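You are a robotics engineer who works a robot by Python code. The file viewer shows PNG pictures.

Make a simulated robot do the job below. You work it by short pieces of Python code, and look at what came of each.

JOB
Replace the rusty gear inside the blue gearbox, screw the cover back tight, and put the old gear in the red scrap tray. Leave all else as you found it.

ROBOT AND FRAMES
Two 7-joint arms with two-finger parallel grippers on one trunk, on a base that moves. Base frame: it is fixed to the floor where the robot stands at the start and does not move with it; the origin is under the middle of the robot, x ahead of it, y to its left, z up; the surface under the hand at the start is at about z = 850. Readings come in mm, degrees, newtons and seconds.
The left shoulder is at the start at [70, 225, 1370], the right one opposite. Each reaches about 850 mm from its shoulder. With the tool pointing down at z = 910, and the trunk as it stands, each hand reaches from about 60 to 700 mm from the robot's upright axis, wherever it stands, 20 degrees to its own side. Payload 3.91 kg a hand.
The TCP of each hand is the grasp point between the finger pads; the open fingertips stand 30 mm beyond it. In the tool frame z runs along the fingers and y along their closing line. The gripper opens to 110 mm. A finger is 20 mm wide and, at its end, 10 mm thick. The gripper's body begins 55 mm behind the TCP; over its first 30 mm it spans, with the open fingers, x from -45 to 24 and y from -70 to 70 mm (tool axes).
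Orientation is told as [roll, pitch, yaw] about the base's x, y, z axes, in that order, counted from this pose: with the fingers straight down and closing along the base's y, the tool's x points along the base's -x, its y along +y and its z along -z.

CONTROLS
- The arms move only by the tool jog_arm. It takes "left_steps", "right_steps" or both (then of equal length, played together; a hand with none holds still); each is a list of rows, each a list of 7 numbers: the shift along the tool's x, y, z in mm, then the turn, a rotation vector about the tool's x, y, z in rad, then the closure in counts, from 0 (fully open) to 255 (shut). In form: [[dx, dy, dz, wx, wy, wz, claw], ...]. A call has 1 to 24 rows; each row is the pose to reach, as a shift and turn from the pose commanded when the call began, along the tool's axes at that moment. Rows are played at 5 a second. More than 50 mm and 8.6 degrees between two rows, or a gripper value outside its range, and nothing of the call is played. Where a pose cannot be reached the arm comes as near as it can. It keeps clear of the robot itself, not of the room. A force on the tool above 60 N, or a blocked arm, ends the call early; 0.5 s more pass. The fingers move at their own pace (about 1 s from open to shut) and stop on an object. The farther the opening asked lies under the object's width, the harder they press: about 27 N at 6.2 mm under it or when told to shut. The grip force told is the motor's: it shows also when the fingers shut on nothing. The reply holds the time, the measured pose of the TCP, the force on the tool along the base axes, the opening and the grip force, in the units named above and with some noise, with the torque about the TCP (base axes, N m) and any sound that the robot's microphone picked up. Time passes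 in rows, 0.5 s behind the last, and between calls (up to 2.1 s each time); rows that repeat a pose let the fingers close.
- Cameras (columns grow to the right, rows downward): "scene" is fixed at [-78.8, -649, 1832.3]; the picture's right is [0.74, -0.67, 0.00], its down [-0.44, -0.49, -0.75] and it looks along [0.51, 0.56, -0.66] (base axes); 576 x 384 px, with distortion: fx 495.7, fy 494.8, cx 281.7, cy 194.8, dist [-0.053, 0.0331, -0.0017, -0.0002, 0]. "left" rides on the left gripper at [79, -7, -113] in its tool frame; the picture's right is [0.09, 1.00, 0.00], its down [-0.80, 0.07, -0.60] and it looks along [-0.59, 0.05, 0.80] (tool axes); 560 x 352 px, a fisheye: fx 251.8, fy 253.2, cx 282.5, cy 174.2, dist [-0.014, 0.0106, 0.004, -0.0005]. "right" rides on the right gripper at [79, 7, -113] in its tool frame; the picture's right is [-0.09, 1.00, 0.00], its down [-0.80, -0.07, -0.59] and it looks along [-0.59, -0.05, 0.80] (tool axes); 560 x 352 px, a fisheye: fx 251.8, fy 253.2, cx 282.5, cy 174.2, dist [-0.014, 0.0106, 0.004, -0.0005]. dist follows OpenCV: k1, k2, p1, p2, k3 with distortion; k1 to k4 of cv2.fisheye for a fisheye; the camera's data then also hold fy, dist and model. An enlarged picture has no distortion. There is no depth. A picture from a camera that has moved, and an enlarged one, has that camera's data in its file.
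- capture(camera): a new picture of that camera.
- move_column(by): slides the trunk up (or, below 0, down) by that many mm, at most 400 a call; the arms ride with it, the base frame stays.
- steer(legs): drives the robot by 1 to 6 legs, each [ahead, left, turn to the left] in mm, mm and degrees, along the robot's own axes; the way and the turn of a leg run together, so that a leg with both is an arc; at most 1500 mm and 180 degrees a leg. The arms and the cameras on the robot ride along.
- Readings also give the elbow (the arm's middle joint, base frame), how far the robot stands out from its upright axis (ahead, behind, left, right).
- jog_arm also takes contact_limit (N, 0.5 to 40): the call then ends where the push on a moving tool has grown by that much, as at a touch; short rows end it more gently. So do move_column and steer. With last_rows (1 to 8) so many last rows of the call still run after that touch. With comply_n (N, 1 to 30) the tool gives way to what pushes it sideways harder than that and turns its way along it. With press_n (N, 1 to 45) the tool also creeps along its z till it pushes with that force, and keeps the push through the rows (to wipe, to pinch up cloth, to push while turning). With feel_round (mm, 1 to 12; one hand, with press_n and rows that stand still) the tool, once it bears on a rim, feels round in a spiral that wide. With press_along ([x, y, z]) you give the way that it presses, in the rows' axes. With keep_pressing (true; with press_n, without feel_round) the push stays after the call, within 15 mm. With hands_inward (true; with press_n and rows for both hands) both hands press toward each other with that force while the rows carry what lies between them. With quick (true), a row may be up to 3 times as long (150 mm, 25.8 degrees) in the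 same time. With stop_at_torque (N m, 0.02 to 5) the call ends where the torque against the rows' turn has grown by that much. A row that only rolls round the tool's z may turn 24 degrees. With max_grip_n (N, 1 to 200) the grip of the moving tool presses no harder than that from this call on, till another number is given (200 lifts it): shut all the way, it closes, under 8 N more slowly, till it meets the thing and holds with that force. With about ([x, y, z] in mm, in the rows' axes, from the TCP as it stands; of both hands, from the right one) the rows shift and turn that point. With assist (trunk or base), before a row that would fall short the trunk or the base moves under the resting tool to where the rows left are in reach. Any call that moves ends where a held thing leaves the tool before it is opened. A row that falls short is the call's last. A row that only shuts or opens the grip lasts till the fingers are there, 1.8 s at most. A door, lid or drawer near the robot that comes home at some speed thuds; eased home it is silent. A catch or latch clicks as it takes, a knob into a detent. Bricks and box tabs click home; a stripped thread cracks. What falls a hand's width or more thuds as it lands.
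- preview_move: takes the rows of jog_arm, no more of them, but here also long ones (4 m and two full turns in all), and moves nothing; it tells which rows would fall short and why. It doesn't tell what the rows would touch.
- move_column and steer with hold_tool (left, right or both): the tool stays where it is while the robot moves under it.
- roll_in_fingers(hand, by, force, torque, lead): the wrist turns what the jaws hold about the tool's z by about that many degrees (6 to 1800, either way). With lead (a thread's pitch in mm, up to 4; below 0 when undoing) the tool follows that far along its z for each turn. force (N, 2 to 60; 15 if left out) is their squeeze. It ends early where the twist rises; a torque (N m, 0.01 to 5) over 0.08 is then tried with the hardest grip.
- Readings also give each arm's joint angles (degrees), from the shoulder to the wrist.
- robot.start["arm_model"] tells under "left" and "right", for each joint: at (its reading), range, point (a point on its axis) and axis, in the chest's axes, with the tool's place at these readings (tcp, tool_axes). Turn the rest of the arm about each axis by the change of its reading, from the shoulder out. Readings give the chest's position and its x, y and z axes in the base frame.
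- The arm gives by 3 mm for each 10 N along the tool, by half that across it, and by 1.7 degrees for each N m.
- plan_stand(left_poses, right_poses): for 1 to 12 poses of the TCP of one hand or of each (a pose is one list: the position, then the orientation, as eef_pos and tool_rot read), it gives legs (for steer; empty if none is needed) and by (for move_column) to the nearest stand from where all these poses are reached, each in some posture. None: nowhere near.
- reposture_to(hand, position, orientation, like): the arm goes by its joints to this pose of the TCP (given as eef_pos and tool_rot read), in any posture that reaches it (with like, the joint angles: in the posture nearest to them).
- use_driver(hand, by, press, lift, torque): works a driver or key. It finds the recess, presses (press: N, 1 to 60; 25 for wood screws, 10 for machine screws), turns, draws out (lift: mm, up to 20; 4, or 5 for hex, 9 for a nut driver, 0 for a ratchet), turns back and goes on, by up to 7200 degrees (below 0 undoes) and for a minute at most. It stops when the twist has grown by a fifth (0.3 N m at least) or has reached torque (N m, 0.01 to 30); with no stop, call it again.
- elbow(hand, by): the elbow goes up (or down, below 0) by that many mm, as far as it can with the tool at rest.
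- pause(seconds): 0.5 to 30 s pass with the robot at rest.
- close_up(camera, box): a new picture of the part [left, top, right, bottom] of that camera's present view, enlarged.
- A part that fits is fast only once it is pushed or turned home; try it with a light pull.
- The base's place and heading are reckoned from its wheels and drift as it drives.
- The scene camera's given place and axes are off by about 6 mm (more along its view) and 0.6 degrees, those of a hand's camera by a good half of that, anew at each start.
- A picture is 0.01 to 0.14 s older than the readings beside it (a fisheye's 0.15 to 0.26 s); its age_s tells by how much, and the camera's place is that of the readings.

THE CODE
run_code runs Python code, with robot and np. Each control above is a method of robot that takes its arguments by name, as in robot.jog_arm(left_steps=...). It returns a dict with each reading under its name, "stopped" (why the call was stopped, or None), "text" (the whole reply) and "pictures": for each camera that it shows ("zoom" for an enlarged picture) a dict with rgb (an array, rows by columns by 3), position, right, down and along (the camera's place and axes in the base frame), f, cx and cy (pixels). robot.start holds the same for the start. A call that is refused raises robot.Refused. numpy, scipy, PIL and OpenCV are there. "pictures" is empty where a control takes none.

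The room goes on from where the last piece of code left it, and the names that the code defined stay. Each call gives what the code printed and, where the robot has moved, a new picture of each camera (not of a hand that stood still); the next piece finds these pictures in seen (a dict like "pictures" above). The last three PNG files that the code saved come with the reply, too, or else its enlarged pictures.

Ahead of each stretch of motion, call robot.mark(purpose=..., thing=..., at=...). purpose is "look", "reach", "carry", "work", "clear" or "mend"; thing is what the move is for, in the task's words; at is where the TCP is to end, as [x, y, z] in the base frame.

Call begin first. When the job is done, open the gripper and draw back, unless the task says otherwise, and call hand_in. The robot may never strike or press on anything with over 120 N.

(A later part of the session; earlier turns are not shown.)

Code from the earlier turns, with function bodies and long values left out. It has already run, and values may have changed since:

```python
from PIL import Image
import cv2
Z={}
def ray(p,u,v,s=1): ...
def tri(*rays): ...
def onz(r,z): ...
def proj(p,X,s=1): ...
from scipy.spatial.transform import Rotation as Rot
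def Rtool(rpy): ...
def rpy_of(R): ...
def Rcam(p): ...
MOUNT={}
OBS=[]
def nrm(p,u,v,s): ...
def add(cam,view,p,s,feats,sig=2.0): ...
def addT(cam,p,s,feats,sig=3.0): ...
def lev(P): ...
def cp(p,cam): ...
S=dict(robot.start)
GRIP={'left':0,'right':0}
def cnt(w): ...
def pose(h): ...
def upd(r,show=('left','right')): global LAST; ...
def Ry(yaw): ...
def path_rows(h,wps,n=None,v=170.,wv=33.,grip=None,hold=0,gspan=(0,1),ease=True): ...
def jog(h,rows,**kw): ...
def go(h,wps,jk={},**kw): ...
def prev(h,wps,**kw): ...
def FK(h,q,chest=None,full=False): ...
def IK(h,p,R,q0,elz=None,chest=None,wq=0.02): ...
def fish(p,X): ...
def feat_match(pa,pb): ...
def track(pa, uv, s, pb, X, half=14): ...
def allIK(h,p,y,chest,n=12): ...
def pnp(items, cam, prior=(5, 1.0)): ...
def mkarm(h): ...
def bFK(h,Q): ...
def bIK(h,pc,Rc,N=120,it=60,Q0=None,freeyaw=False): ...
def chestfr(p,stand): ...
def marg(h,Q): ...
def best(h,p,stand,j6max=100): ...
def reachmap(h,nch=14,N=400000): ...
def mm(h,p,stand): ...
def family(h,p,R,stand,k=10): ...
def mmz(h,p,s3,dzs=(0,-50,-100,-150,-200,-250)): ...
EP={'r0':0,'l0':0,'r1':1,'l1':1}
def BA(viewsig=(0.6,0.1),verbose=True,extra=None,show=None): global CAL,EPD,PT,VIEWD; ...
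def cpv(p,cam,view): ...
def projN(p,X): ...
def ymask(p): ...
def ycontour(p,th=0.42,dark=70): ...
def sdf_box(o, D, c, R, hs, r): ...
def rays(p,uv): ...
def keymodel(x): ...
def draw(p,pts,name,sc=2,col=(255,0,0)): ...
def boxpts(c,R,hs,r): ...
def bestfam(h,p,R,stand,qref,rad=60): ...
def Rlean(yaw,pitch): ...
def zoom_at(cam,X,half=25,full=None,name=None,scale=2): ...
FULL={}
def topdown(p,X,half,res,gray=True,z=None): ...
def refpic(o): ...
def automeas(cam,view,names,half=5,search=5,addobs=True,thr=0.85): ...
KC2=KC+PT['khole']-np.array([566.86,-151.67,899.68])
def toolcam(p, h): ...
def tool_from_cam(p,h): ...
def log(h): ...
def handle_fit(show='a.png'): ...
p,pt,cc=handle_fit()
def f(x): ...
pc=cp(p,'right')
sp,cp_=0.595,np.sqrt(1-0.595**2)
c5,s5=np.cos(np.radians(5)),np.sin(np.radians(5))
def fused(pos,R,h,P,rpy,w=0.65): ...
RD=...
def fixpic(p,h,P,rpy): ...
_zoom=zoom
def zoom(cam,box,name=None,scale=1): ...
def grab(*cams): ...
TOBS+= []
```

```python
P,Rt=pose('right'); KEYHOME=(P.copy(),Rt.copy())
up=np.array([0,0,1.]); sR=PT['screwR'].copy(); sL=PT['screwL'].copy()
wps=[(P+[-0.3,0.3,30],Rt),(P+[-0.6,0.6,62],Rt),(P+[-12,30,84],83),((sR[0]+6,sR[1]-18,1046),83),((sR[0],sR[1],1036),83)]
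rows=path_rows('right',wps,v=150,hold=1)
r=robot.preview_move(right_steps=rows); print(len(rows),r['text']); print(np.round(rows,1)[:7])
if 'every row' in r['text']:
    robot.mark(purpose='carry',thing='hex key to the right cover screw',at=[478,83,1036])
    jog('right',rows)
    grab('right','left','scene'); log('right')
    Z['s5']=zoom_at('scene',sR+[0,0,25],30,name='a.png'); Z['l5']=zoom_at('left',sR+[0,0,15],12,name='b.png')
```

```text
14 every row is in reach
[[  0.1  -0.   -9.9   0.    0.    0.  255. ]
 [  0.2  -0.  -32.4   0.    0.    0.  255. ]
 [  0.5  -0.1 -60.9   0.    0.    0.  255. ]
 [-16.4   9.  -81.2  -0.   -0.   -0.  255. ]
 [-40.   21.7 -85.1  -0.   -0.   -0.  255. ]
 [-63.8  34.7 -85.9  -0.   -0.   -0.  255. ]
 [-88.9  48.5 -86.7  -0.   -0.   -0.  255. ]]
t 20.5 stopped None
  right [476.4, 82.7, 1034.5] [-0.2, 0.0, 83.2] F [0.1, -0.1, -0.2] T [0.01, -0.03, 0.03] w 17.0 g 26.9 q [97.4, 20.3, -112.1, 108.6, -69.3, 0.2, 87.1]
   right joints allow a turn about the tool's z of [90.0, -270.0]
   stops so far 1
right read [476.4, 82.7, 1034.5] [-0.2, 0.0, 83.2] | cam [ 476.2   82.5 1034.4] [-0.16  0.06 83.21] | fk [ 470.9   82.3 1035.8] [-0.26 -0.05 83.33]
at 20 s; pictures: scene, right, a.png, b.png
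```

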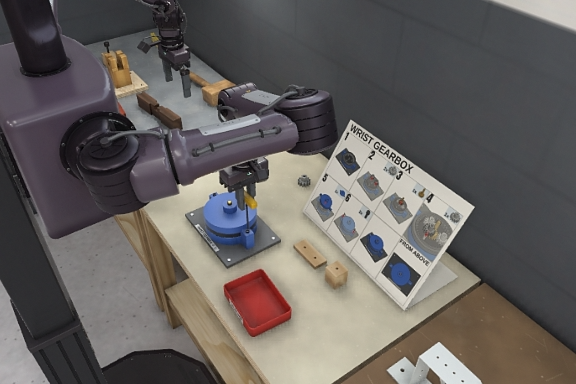

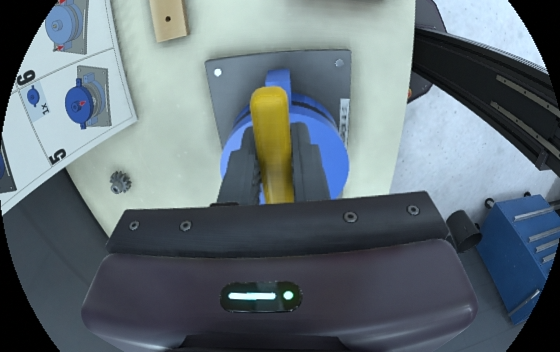

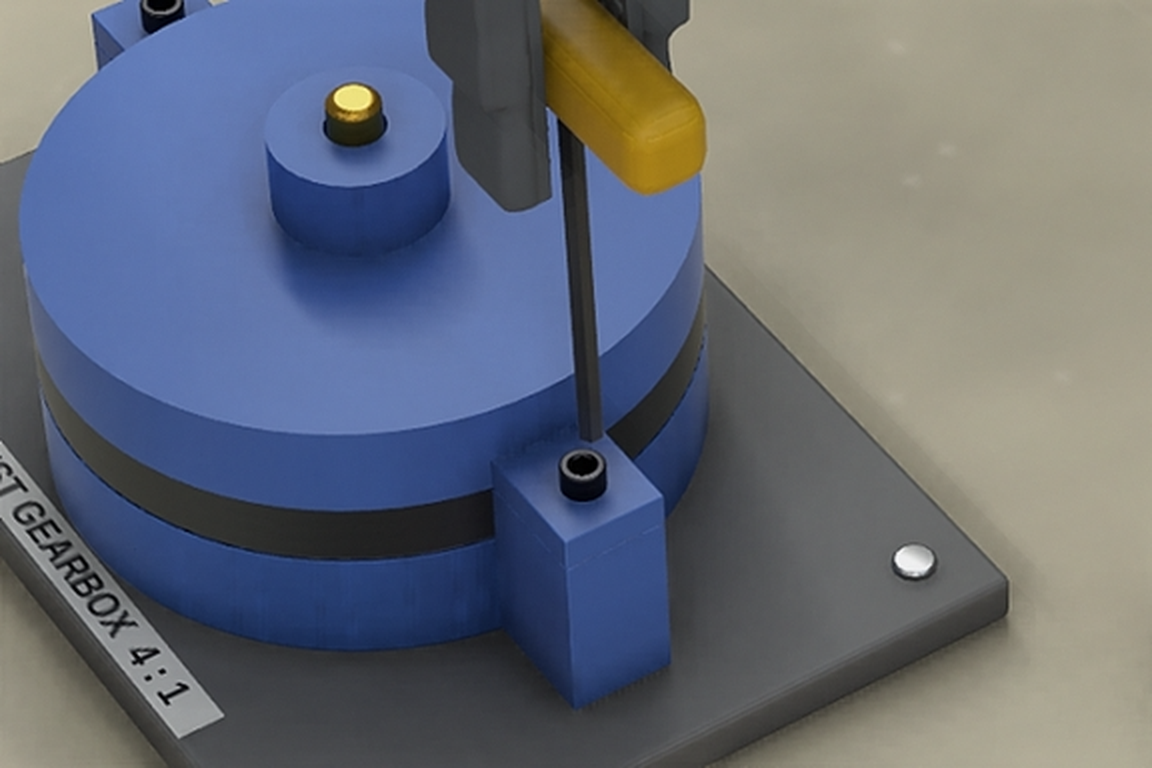

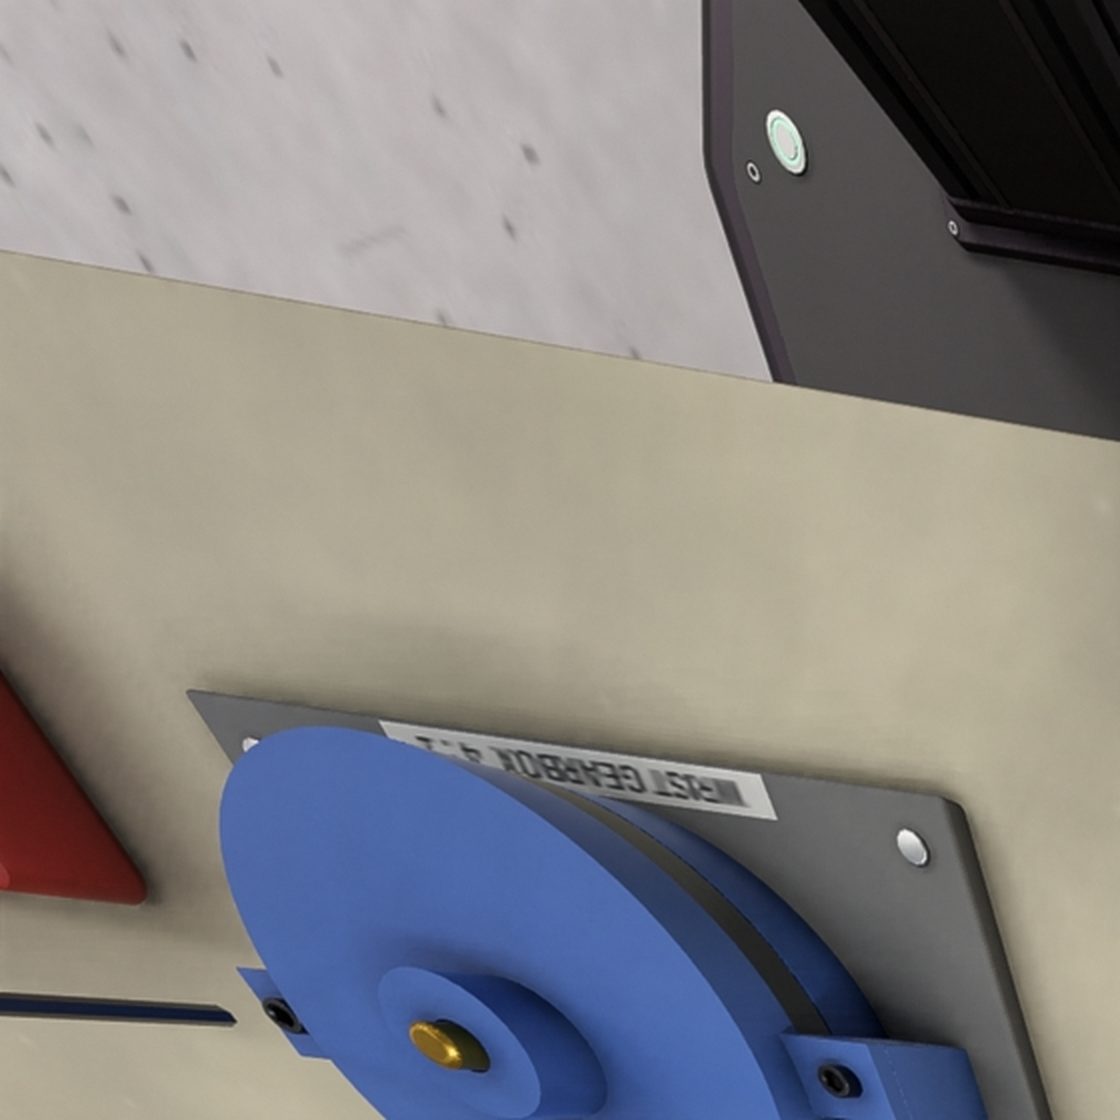

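```python
def crop(p,c,half,sc,name=None):
    # magnified crop round 1x pixel c; returns image and mapper
    xs=(np.arange(2*half*sc)+0.5)/sc-half
    mx,my=np.meshgrid(c[0]+xs,c[1]+xs); im=cv2.remap(p['rgb'],mx.astype(np.float32),my.astype(np.float32),cv2.INTER_CUBIC)
    q=dict(p); q['rgb']=im; q['f']=p['f']*sc; q['cx']=(p['cx']-c[0]+half)*sc-0.5; q['cy']=(p['cy']-c[1]+half)*sc-0.5
    if name: Image.fromarray(im).save(name)
    return q
def bright(p,name,g=0.6): Image.fromarray((255*(p['rgb']/255.)**g).astype(np.uint8)).save(name)
a=crop(cp(Z['s5'],'scene'),(293,222),35,12); bright(a,'a.png')
b=crop(cp(Z['l5'],'left'),(125,507),35,12); bright(b,'b.png')
Z['l5b']=zoom('left',[0,30,40,70],'c.png',2); print(Z['l5b']['f'])
```

```text
381.8
at 20 s; pictures: a.png, b.png, c.png
```

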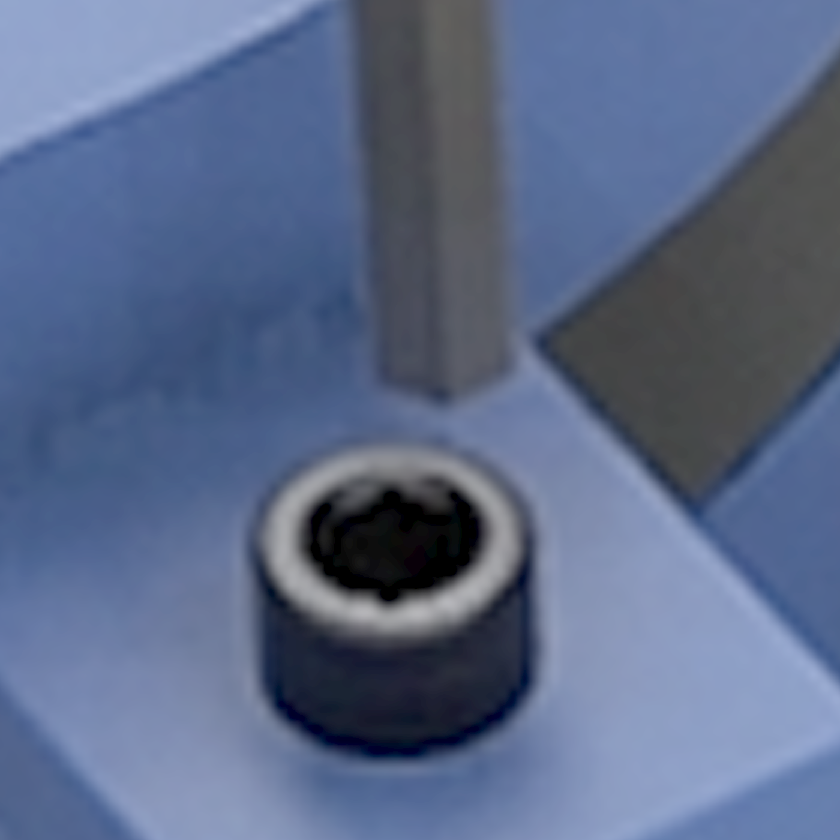

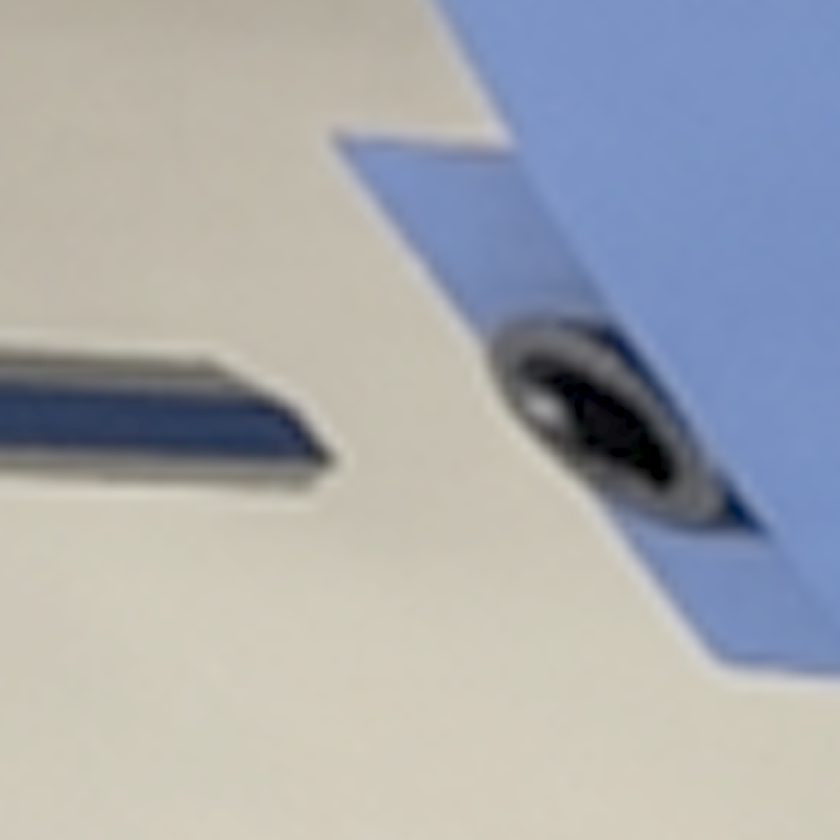

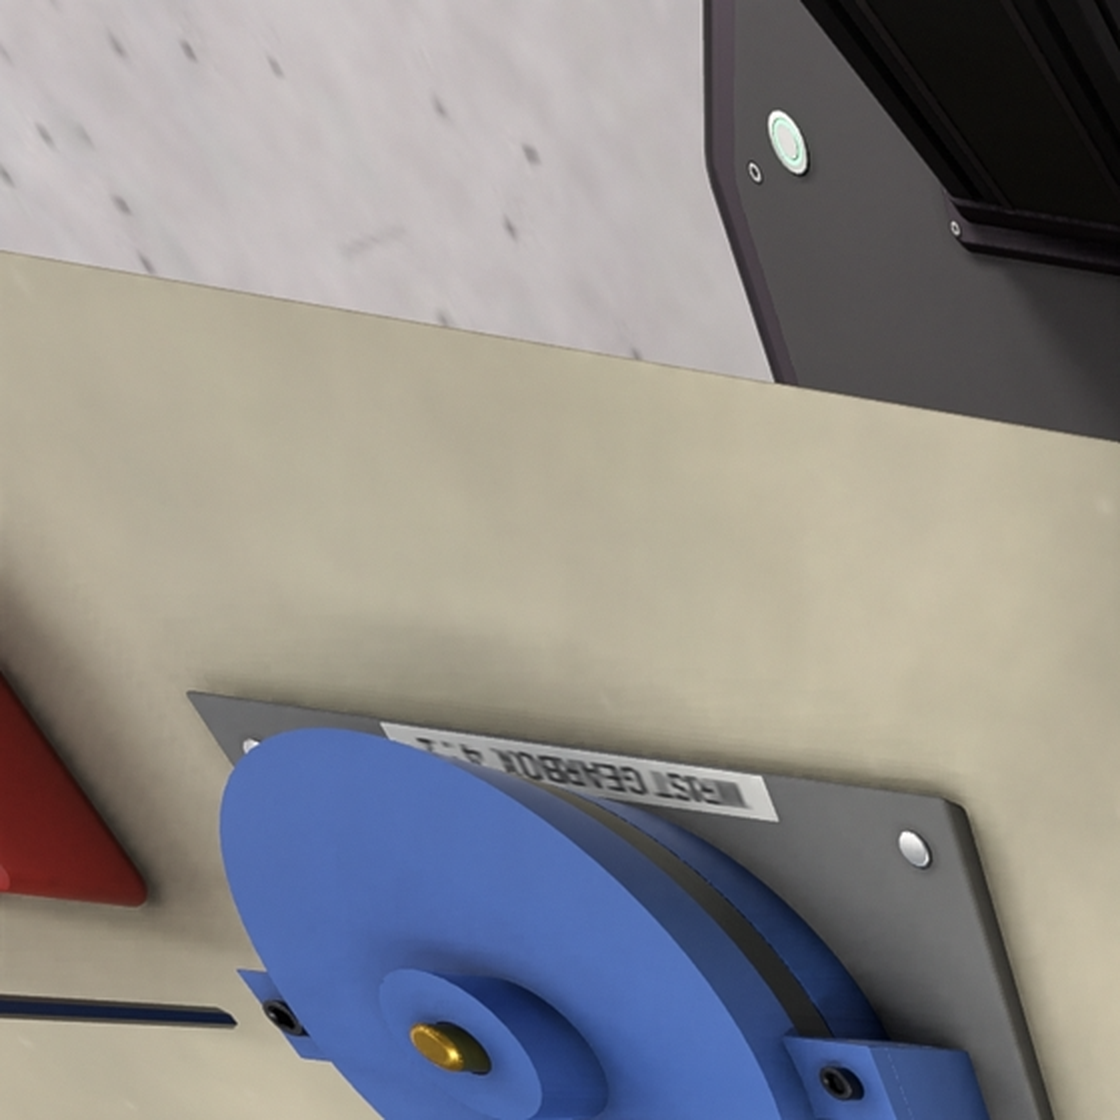

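```python
def tri2(*rays):
    A=np.zeros((3,3));b=np.zeros(3)
    for o,d in rays:
        M=np.eye(3)-np.outer(d,d);A+=M;b+=M@o
    x=np.linalg.solve(A,b); return x,[round(float(np.linalg.norm(np.cross(x-o,d))),2) for o,d in rays]
T,e1=tri2(ray(a,446,345),ray(b,256,426)); H,e2=tri2(ray(a,393,538),ray(b,603,424))
print(T.round(2),e1,H.round(2),e2,'tip-head',(T-H).round(2))
P,Rt=pose('right'); print('tip in tool',(Rt.T@(T-H+sR-P)).round(2))
s5=cp(Z['s5'],'scene'); l5=cp(Z['l5'],'left')
def plane(p,u1,u2,s=2):
    n=np.cross(ray(p,*u1,s)[1],ray(p,*u2,s)[1]); return n/np.linalg.norm(n)
def centreline(p,pts,hw=10,horiz=False,U=8):
    # sub-pixel middle of a dark bar at given 1x points
    g=p['rgb'].astype(np.float32); out=[]
    for u,v in pts:
        t=np.arange(-hw*U,hw*U+1)/U
        mx,my=(np.full_like(t,u),v+t) if horiz else (u+t,np.full_like(t,v))
        pr=cv2.remap(g,mx[None].astype(np.float32),my[None].astype(np.float32),cv2.INTER_CUBIC)[0]
        dl=np.linalg.norm(pr-pr[:U].mean(0),axis=1); dr=np.linalg.norm(pr-pr[-U:].mean(0),axis=1)
        i=np.argmax(dl>0.5*np.percentile(dl,80)); j=len(t)-1-np.argmax(dr[::-1]>0.5*np.percentile(dr,80))
        out.append((mx[i]+mx[j],my[i]+my[j],2*(t[j]-t[i])))
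    return np.array(out)/2
c1=centreline(s5,[(286+(v-80)*0.068,v) for v in range(105,172,6)],11); c2=centreline(l5,[(u,502+u*0.05) for u in range(4,104,9)],10,True)
print(c1.round(1).T,c2.round(1).T)
k1=np.polyfit(c1[:,1],c1[:,0],1);k2=np.polyfit(c2[:,0],c2[:,1],1)
n1=plane(s5,(np.polyval(k1,100),100),(np.polyval(k1,210),210),1); n2=plane(l5,(0,np.polyval(k2,0)),(110,np.polyval(k2,110)),1)
ax=np.cross(n1,n2); ax/=np.linalg.norm(ax)*np.sign(ax[2]); print('shaft up',ax.round(4),'tool up',(-Rt[:,2]).round(4))
```

```text
[478.17  80.59 928.66] [0.22, 0.22] [477.7   83.78 917.3 ] [0.06, 0.06] tip-head [ 0.46 -3.19 11.36]
tip in tool [  2.21  -1.82 106.18]
[[287.6 287.9 288.3 288.7 289.1 289.5 290.  290.4 290.7 291.2 291.6 291.9]
 [105.  111.  117.  123.  129.  135.  141.  147.  153.  159.  165.  171. ]
 [ 12.2  12.1  12.1  12.   12.1  12.   12.4  12.1  12.2  12.   12.1  12. ]] [[  4.   13.   22.   31.   40.   49.   58.   67.   76.   85.   94.  103. ]
 [501.7 502.3 502.8 503.2 503.7 504.1 504.6 505.1 505.6 506.1 506.5 507. ]
 [ 11.5  11.2  11.1  10.9  10.9  10.6  10.5  10.2  10.   10.1   9.9  10. ]]
shaft up [-0.0076  0.0049  1.    ] tool up [-0.0035  0.0004  1.    ]
at 20 s; pictures: none, as the robot has not moved
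```

```python
p=zoom('scene',[335,180,399,244]); u=(np.array([742,328])+0.5)/2
pp=zoom('scene',[355,200,379,224],'a.png',2); print(pp['f'])
pr=zoom('right',[20,80,50,110],'b.png',2); print(pr['f'])
```

```text
7535.9
1154.4
at 20 s; pictures: a.png, b.png
```

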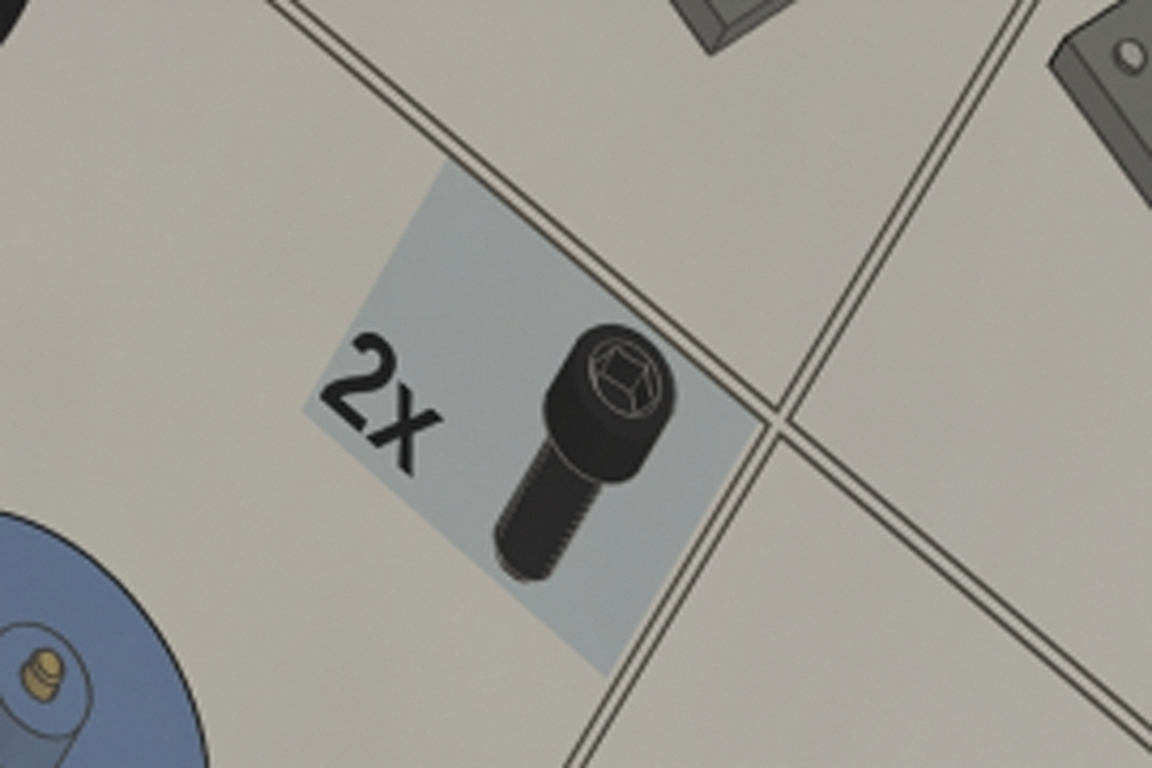

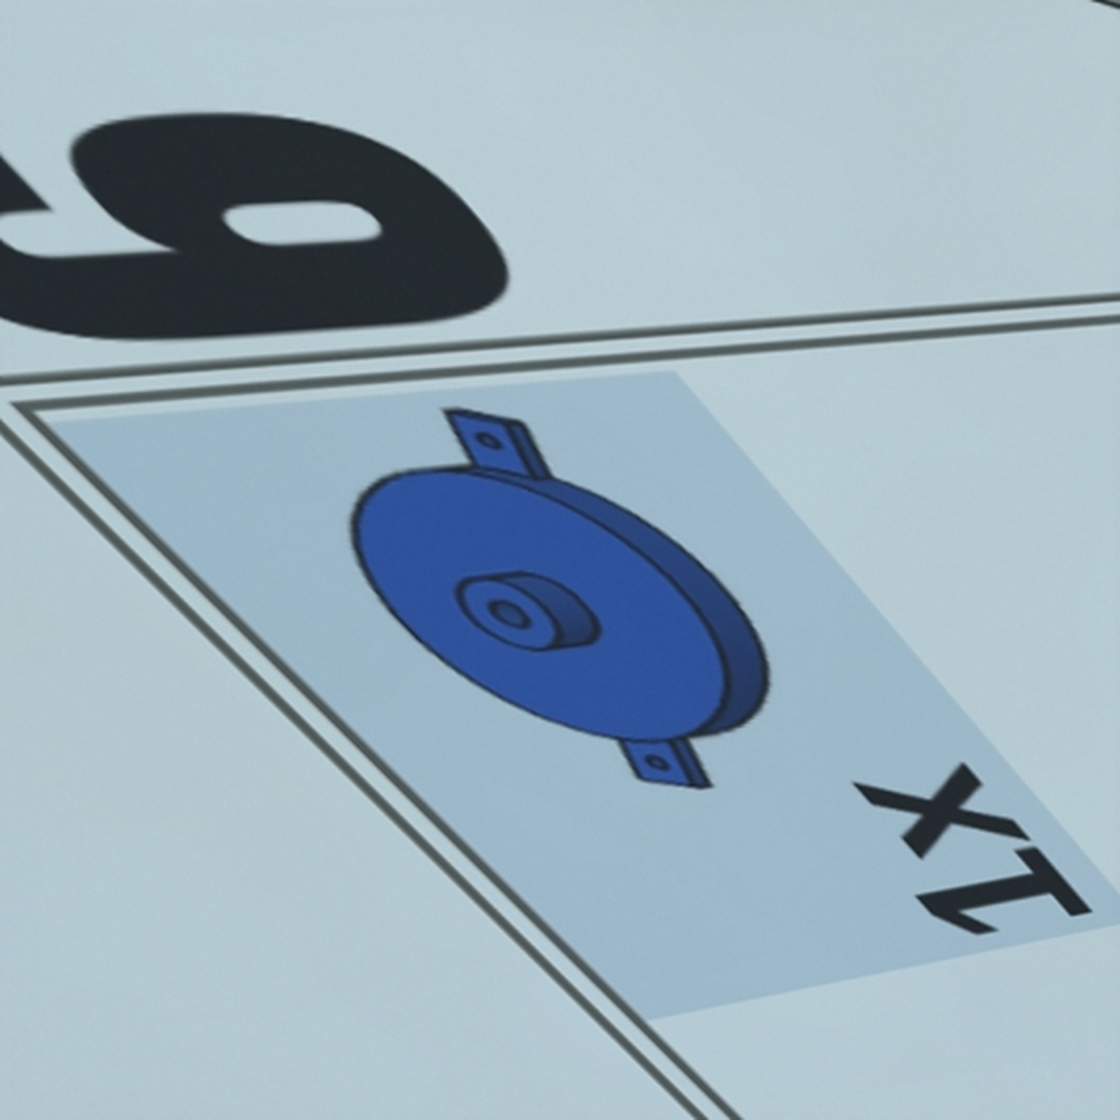

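```python
def rel(h,d,w=(0,0,0),n=2,grip=None,hold=0,**kw):
    """small move by base-frame shift d (mm) and base-frame turn w (deg)"""
    P,Rt=pose(h); g=GRIP[h] if grip is None else grip
    v=np.r_[Rt.T@np.array(d,float),Rt.T@np.radians(w)]
    rows=[[*map(float,v*(i+1)/n),g] for i in range(n)]; rows+=[rows[-1]]*hold
    return jog(h,rows,**kw)
robot.mark(purpose='work',thing='right cover screw',at=[476,86,1022])
rel('right',[-0.45,3.2,-6.5],n=2)
r=upd(robot.use_driver(hand='right',by=-3060,press=10,lift=5),('right',)); print(r['text'])
grab('right','left','scene')
Z['s6']=zoom_at('scene',sR+[0,0,15],22,name='a.png')
```

```text
t 21.1 stopped None
  right [475.7, 87.2, 1029.0] [-0.2, 0.1, 83.2] F [-0.3, -0.9, -0.4] T [0.0, -0.01, 0.03] w 17.0 g 26.9 q [96.6, 19.5, -112.4, 107.7, -68.9, -0.4, 87.0]
   right joints allow a turn about the tool's z of [90.0, -280.0]
   stops so far 1
t 83.1 stopped None
  right [475.1, 86.4, 1027.9] [-0.7, -1.6, -32.4] F [-0.2, 0.1, -1.4] T [0.01, -0.02, 0.02] w 17.1 g 27.4 q [118.1, 3.8, -137.4, 111.4, -40.9, 10.9, -143.7]
   stops so far 1
   turned -481.0
clock: 83.1
left_eef_pos: [588.8, 536.4, 1135.3]
left_tool_rot: [-0.1, 0.1, -6.6]
left_force: [-1.2, 0.3, -0.3]
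left_wrist_torque: [0.0, 0.02, 0.04]
left_width: 110.1
left_grip_force: 0.1
left_joint angles: [-33.4, 126.8, 14.4, 101.4, -59.6, 24.7, 123.9]
left_elbow: [326.8, 609.9, 1518.0]
right_eef_pos: [475.1, 86.4, 1027.9]
right_tool_rot: [-0.7, -1.6, -32.4]
right_force: [-0.2, 0.1, -1.4]
right_wrist_torque: [0.01, -0.02, 0.02]
right_width: 17.1
right_grip_force: 27.4
right_joint angles: [118.1, 3.8, -137.4, 111.4, -40.9, 10.9, -143.7]
right_elbow: [400.4, -97.9, 1504.1]
trunk travel left (down, up): [-871.0, 69.0]
robot x, y, heading: [83.9, 174.4, -6.3]
stands out: [509.0, 265.0, 542.0, 302.0]
chest position: [91.8, 175.7, 1375.3]
chest axes: [[0.9933, -0.1152, -0.0039], [0.1152, 0.9933, -0.0017], [0.0041, 0.0012, 1.0]]
stops so far: 1
turned: -481.0
at 83 s; pictures: scene, right, a.png
```

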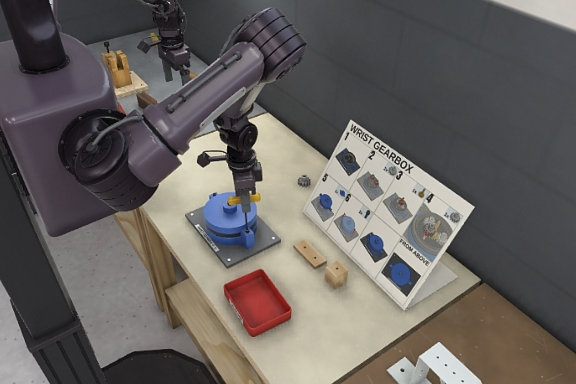

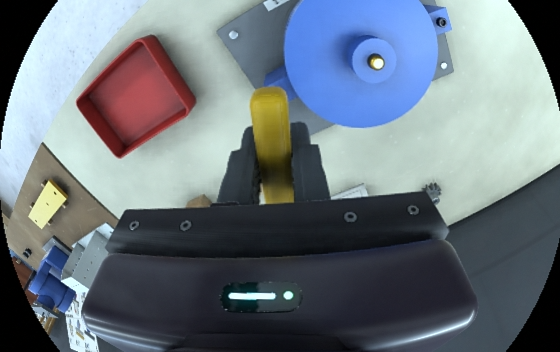

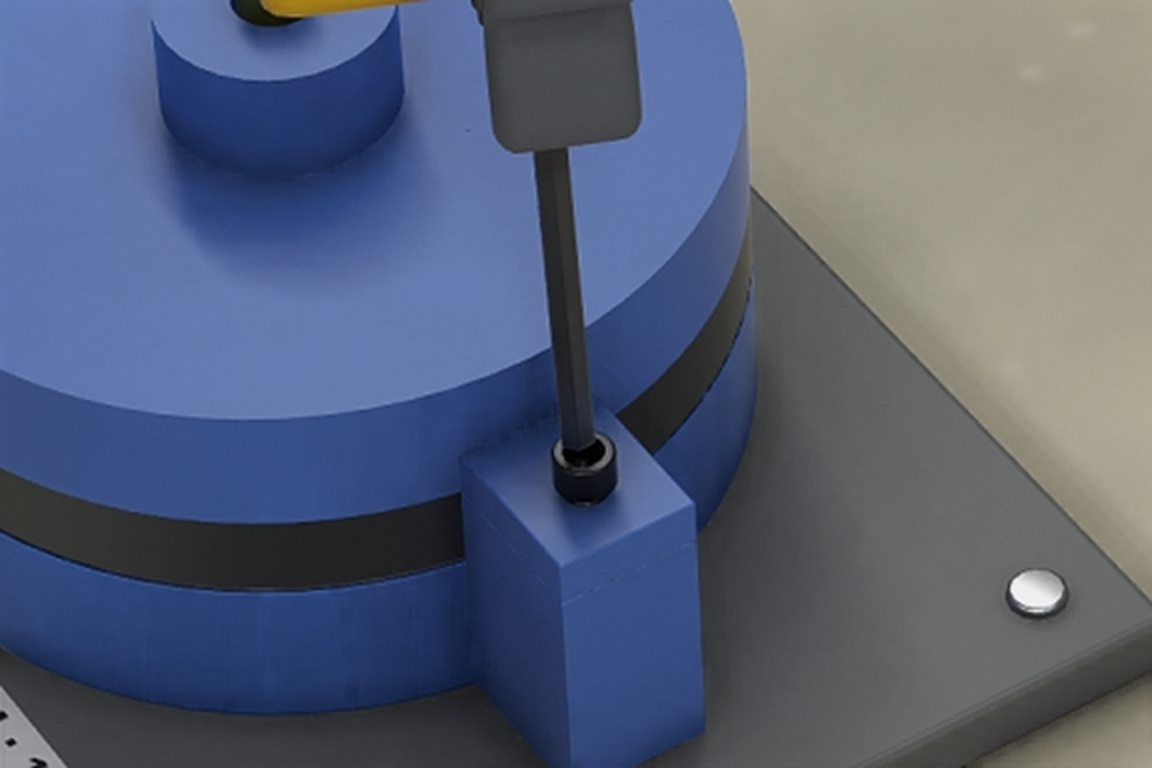

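```python
Z['s6']=zoom_at('scene',sR+[0,0,4],14); Z['l6']=zoom_at('left',sR+[0,0,15],12)
a=cp(Z['s6'],'scene'); a=crop(a,proj(a,sR+[0,0,2]),70,6); bright(a,'a.png')
b=cp(Z['l6'],'left'); b=crop(b,proj(b,sR+[0,0,2]),35,12); bright(b,'b.png')
print([proj(a,H+[0,0,z]).round(0) for z in (0,1,2,3)],[proj(b,H+[0,0,z]).round(0) for z in (0,1,2,3)])
```

```text
[array([411., 453.]), array([410., 431.]), array([408., 409.]), array([407., 386.])] [array([465., 418.]), array([440., 417.]), array([414., 415.]), array([389., 414.])]
at 83 s; pictures: a.png, b.png
```

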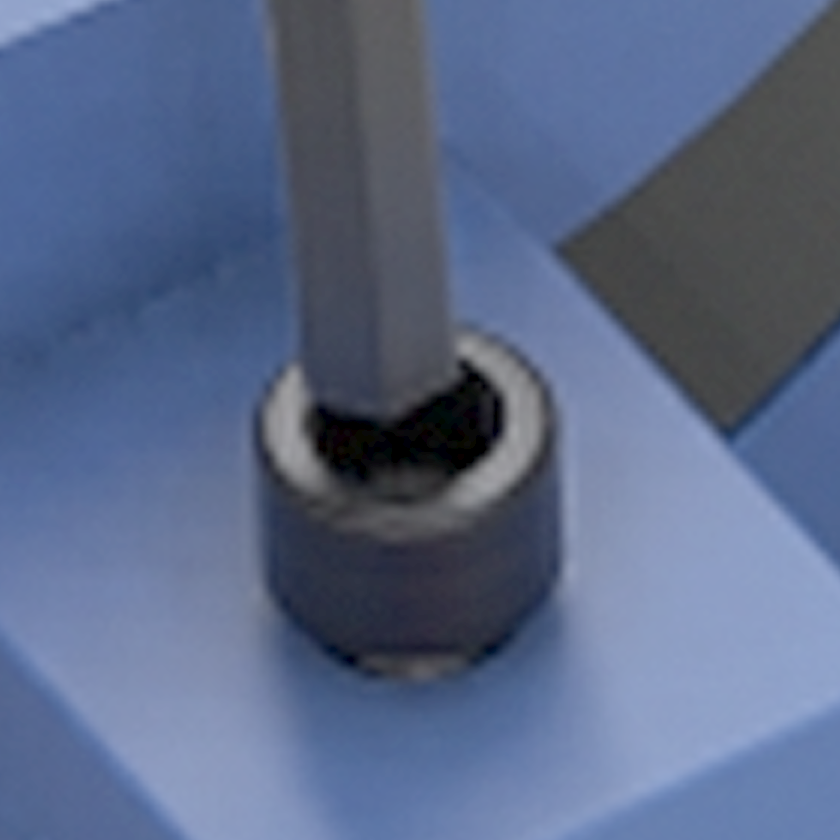

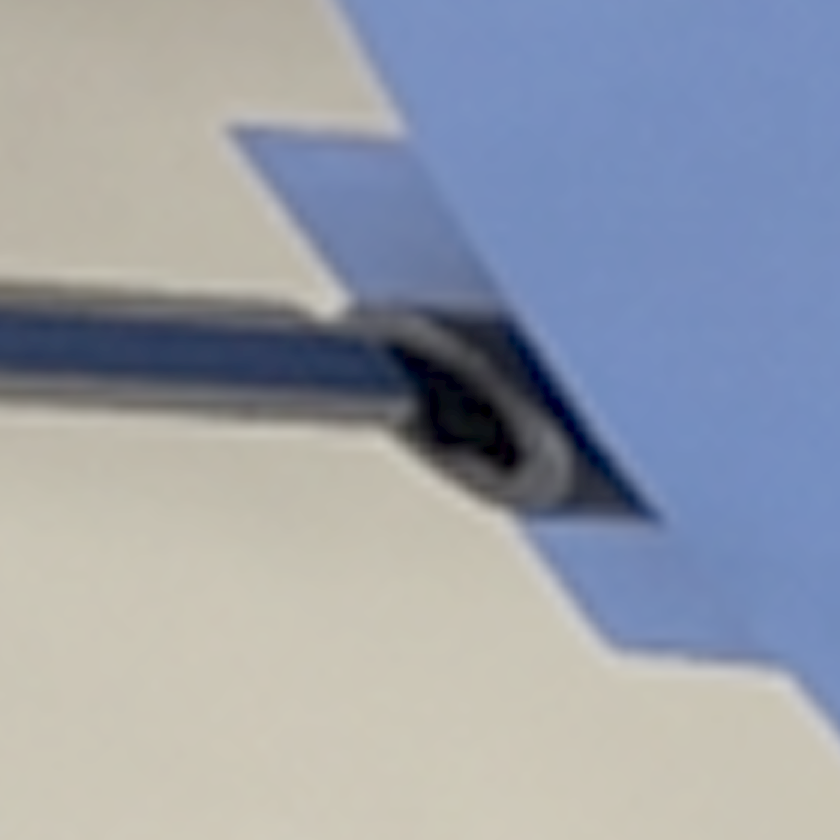

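```python
T,e1=tri2(ray(a,378,362),ray(b,345,362)); H2,e2=tri2(ray(a,407,432),ray(b,450,412))
print(T.round(2),e1,H2.round(2),e2,'tip-head',(T-H2).round(2))
P,Rt=pose('right'); print('tip in tool',(Rt.T@(T-H2+sR+[0,0,1]-P)).round(2))
def shaft_plane(cam,X,zs=(9,45),w=9):
    """plane through the camera and the key's shaft, found round the vertical through X; returns offsets in mm"""
    X=np.array(X,float); zm=(zs[0]+zs[1])/2
    p=cp(zoom_at(cam,X+[0,0,zm*0.7],16 if cam=='scene' else 14),cam)
    v=X-p['position']; e=np.cross([0,0,1.],v); e/=np.linalg.norm(e)
    t=np.arange(-w,w+0.001,0.05); zz=np.arange(zs[0],zs[1],0.5)
    G=X+t[None,:,None]*e+zz[:,None,None]*np.array([0,0,1.])
    u=projN(p,G.reshape(-1,3)).astype(np.float32).reshape(len(zz),len(t),2)
    im=cv2.remap(p['rgb'],u[...,0],u[...,1],cv2.INTER_CUBIC).astype(np.float32)
    H_,W_=p['rgb'].shape[:2]; ins=(u[...,0].min(1)>1)&(u[...,0].max(1)<W_-2)&(u[...,1].min(1)>1)&(u[...,1].max(1)<H_-2)
    g=cv2.GaussianBlur(im,(0,0),sigmaX=2,sigmaY=2); gr=np.linalg.norm(np.gradient(g,axis=1),axis=2)[ins]; zz=zz[ins]
    gr=gr/(gr.max(1,keepdims=True)+1e-6); best=(-1,)
    for sl in np.arange(-0.06,0.0601,0.002):
        sh=sl*(zz-zs[0]); prof=np.mean([np.interp(t+s_,t,r_) for s_,r_ in zip(sh,gr)],0)
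        for k in range(98,122):
            sc=np.sqrt(prof[:-k]*prof[k:]); i=sc.argmax()
            if sc[i]>best[0]: best=(sc[i],t[i]+k*0.025,sl,k*0.05)
    return dict(e=e,off=best[1],slope=best[2],w=best[3],score=best[0],z0=zs[0],p=p,im=im)
def shaft(X,cams=('scene','left'),ztip=2,zs=(9,45)):
    m=[shaft_plane(c,X,zs) for c in cams]; A=np.array([k['e'][:2] for k in m])
    off=np.linalg.lstsq(A,[k['off']+k['slope']*(ztip-k['z0']) for k in m],rcond=None)[0]; sl=np.linalg.lstsq(A,[k['slope'] for k in m],rcond=None)[0]
    print('  shaft xy off',off.round(2),'lean',sl.round(3),[(round(k['score'],2),round(k['w'],1)) for k in m]); return off,sl,m
grab('scene','left')
off,sl,m=shaft(H2)
print(-Rt[:,2])
Image.fromarray(cv2.resize(np.hstack([k['im'][::-1] for k in m]).clip(0,255).astype(np.uint8),None,fx=1,fy=5)).save('a.png')
```

```text
[476.24  84.51 921.24] [0.82, 0.82] [477.63  84.05 918.  ] [0.15, 0.15] tip-head [-1.39  0.46  3.24]
tip in tool [  0.48  -0.08 106.72]
  shaft xy off [-2.17 -2.06] lean [-0.018  0.025] [(np.float64(0.86), 4.9), (np.float64(0.95), 5.6)]
[-0.01702706  0.0252752   0.99953551]
at 83 s; pictures: a.png
```

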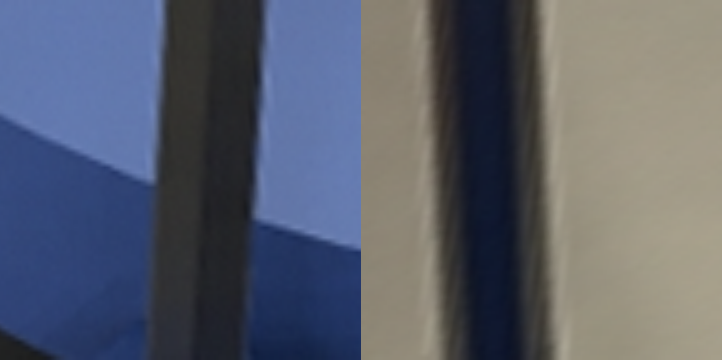

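```python
TIPL=106.4
def rows_from(h,poses,grip=None):
    P0,R0_=pose(h); g=GRIP[h] if grip is None else grip
    return [[*map(float,R0_.T@(np.array(p)-P0)),*map(float,Rot.from_matrix(R0_.T@R).as_rotvec()),float(g)] for p,R in poses]
def rollsteps(total,mx=23.5):
    n=int(np.ceil(abs(total)/mx))+1; w=np.ones(n)
    if n>2: w[0]=w[-1]=0.5
    return np.cumsum(w)/w.sum()*total
P,Rt=pose('right'); yaw=S['right_tool_rot'][2]
Pn=P+Rt@[0,0,TIPL]+[0,0,TIPL]+[1.0,0,1.5]
poses=[(Pn,Ry(yaw))]+[(Pn,Ry(yaw+d)) for d in rollsteps(-302)]; poses+=[poses[-1]]*2
rows=rows_from('right',poses)
r=robot.preview_move(right_steps=rows); print(len(rows),r['text'])
robot.mark(purpose='work',thing='right cover screw',at=Pn.round(0).tolist())
jog('right',rows)
grab('scene','left')
off,sl,m=shaft(H2)
a=cp(zoom_at('scene',sR+[0,0,4],14),'scene'); a=crop(a,proj(a,sR+[0,0,2]),70,6); bright(a,'a.png')
b=cp(zoom_at('left',sR+[0,0,15],12),'left'); b=crop(b,proj(b,sR+[0,0,2]),35,12); bright(b,'b.png')
print(proj(a,H2),proj(b,H2))
```

```text
17 right hand would fall short: row 10, 11, 12, 13, 14, 15, 16, 17 (row 10: joint 3, 7 at its end (1 is at the shoulder); short by 2.0 mm and 128.0 degrees; another posture of the arm reaches the last pose; with assist the robot looks for a place from which the rows are in reach)
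t 86.6 stopped None
  right [478.8, 82.3, 1030.3] [0.2, 0.2, 25.8] F [-1.4, 0.6, 0.0] T [0.03, 0.0, 0.01] w 17.1 g 26.8 q [92.1, 21.5, -108.0, 106.3, -72.7, -2.8, 141.5]
   left_mean force [-0.01, 0.37, 0.1]
   right_mean force [-0.03, 0.27, -0.46]
   right joints allow a turn about the tool's z of [30.0, -330.0]
   stops so far 1
  shaft xy off [-0.55 -3.92] lean [0. 0.] [(np.float64(0.81), 5.0), (np.float64(0.96), 5.5)]
[402.80883598 434.41359868] [450.56735716 415.09491419]
at 87 s; pictures: scene, right, a.png, b.png
```

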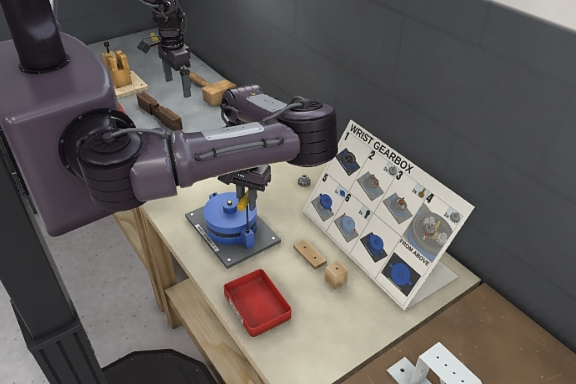

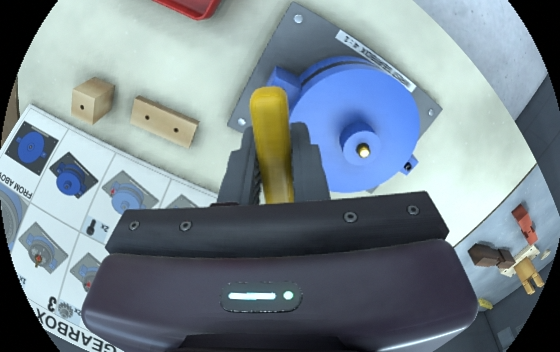

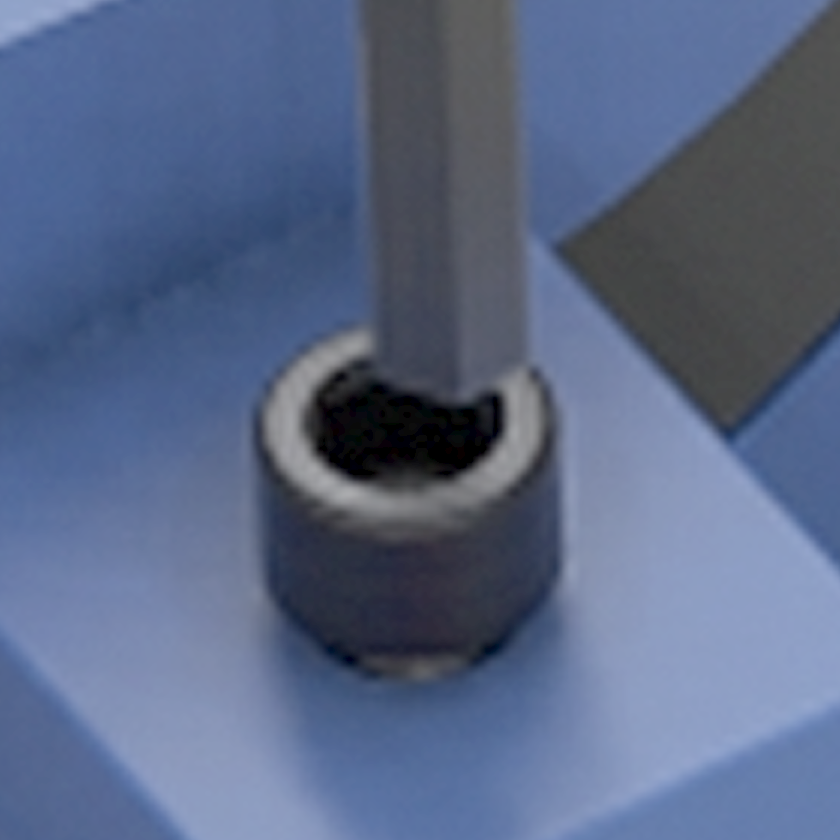

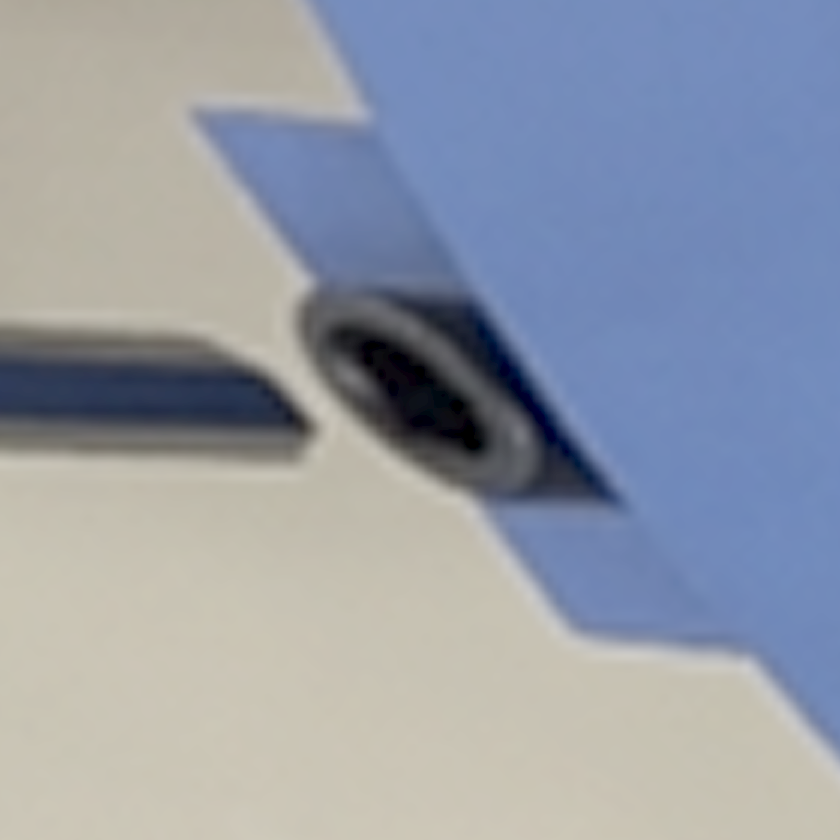

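```python
def reloff(obs,X):
    """obs: list of (pic, tip uv, head uv); offset tip-head from in-picture differences"""
    A=[];bb=[]
    for p,ut,uh in obs:
        u0=proj(p,X); J=np.column_stack([proj(p,X+e)-u0 for e in np.eye(3)]); w=1/np.linalg.norm(J,2)
        A.append(J*w); bb.append((np.array(ut,float)-np.array(uh,float))*w)
    A=np.vstack(A);bb=np.concatenate(bb); x=np.linalg.lstsq(A,bb,rcond=None)[0]
    print('tip-head',x.round(2),'res',(A@x-bb).round(2)); return x
d=reloff([(a,(453,333),(407,432)),(b,(248,399),(417,391))],H2)
TPL=dict(a=a,b=b)
P,Rt=pose('right'); print('tip-TCP',(sR+[0,0,1]+d-P).round(2))
```

```text
tip-head [ 0.51 -2.05  5.61] res [ 0.02 -0.01  0.01 -0.04]
tip-TCP [  -0.43   -0.92 -106.71]
at 87 s; pictures: none, as the robot has not moved
```

```python
def roll_rows(angles,dz=None):
    # angles: turn to the left (counter-clockwise from above) in degrees
    return [[0,0,0 if dz is None else float(dz[i]),0,0,float(-np.radians(a_)),255] for i,a_ in enumerate(angles)]
robot.mark(purpose='work',thing='right cover screw',at=[478,84,1021])
rel('right',[-0.5,2.05,-4.4],n=2,hold=1)
grab('scene','left')
a=cp(zoom_at('scene',sR+[0,0,4],14),'scene'); a=crop(a,proj(a,sR+[0,0,2]),70,6); bright(a,'a.png')
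b=cp(zoom_at('left',sR+[0,0,15],12),'left'); b=crop(b,proj(b,sR+[0,0,2]),35,12); bright(b,'b.png')
```

```text
t 87.3 stopped None
  right [481.1, 84.1, 1025.8] [0.2, 0.2, 26.0] F [0.0, -0.6, -0.5] T [-0.01, 0.0, 0.01] w 17.1 g 27.0 q [91.6, 21.0, -108.3, 105.7, -72.4, -3.2, 141.3]
   right joints allow a turn about the tool's z of [30.0, -330.0]
   stops so far 1
at 87 s; pictures: scene, right, a.png, b.png
```

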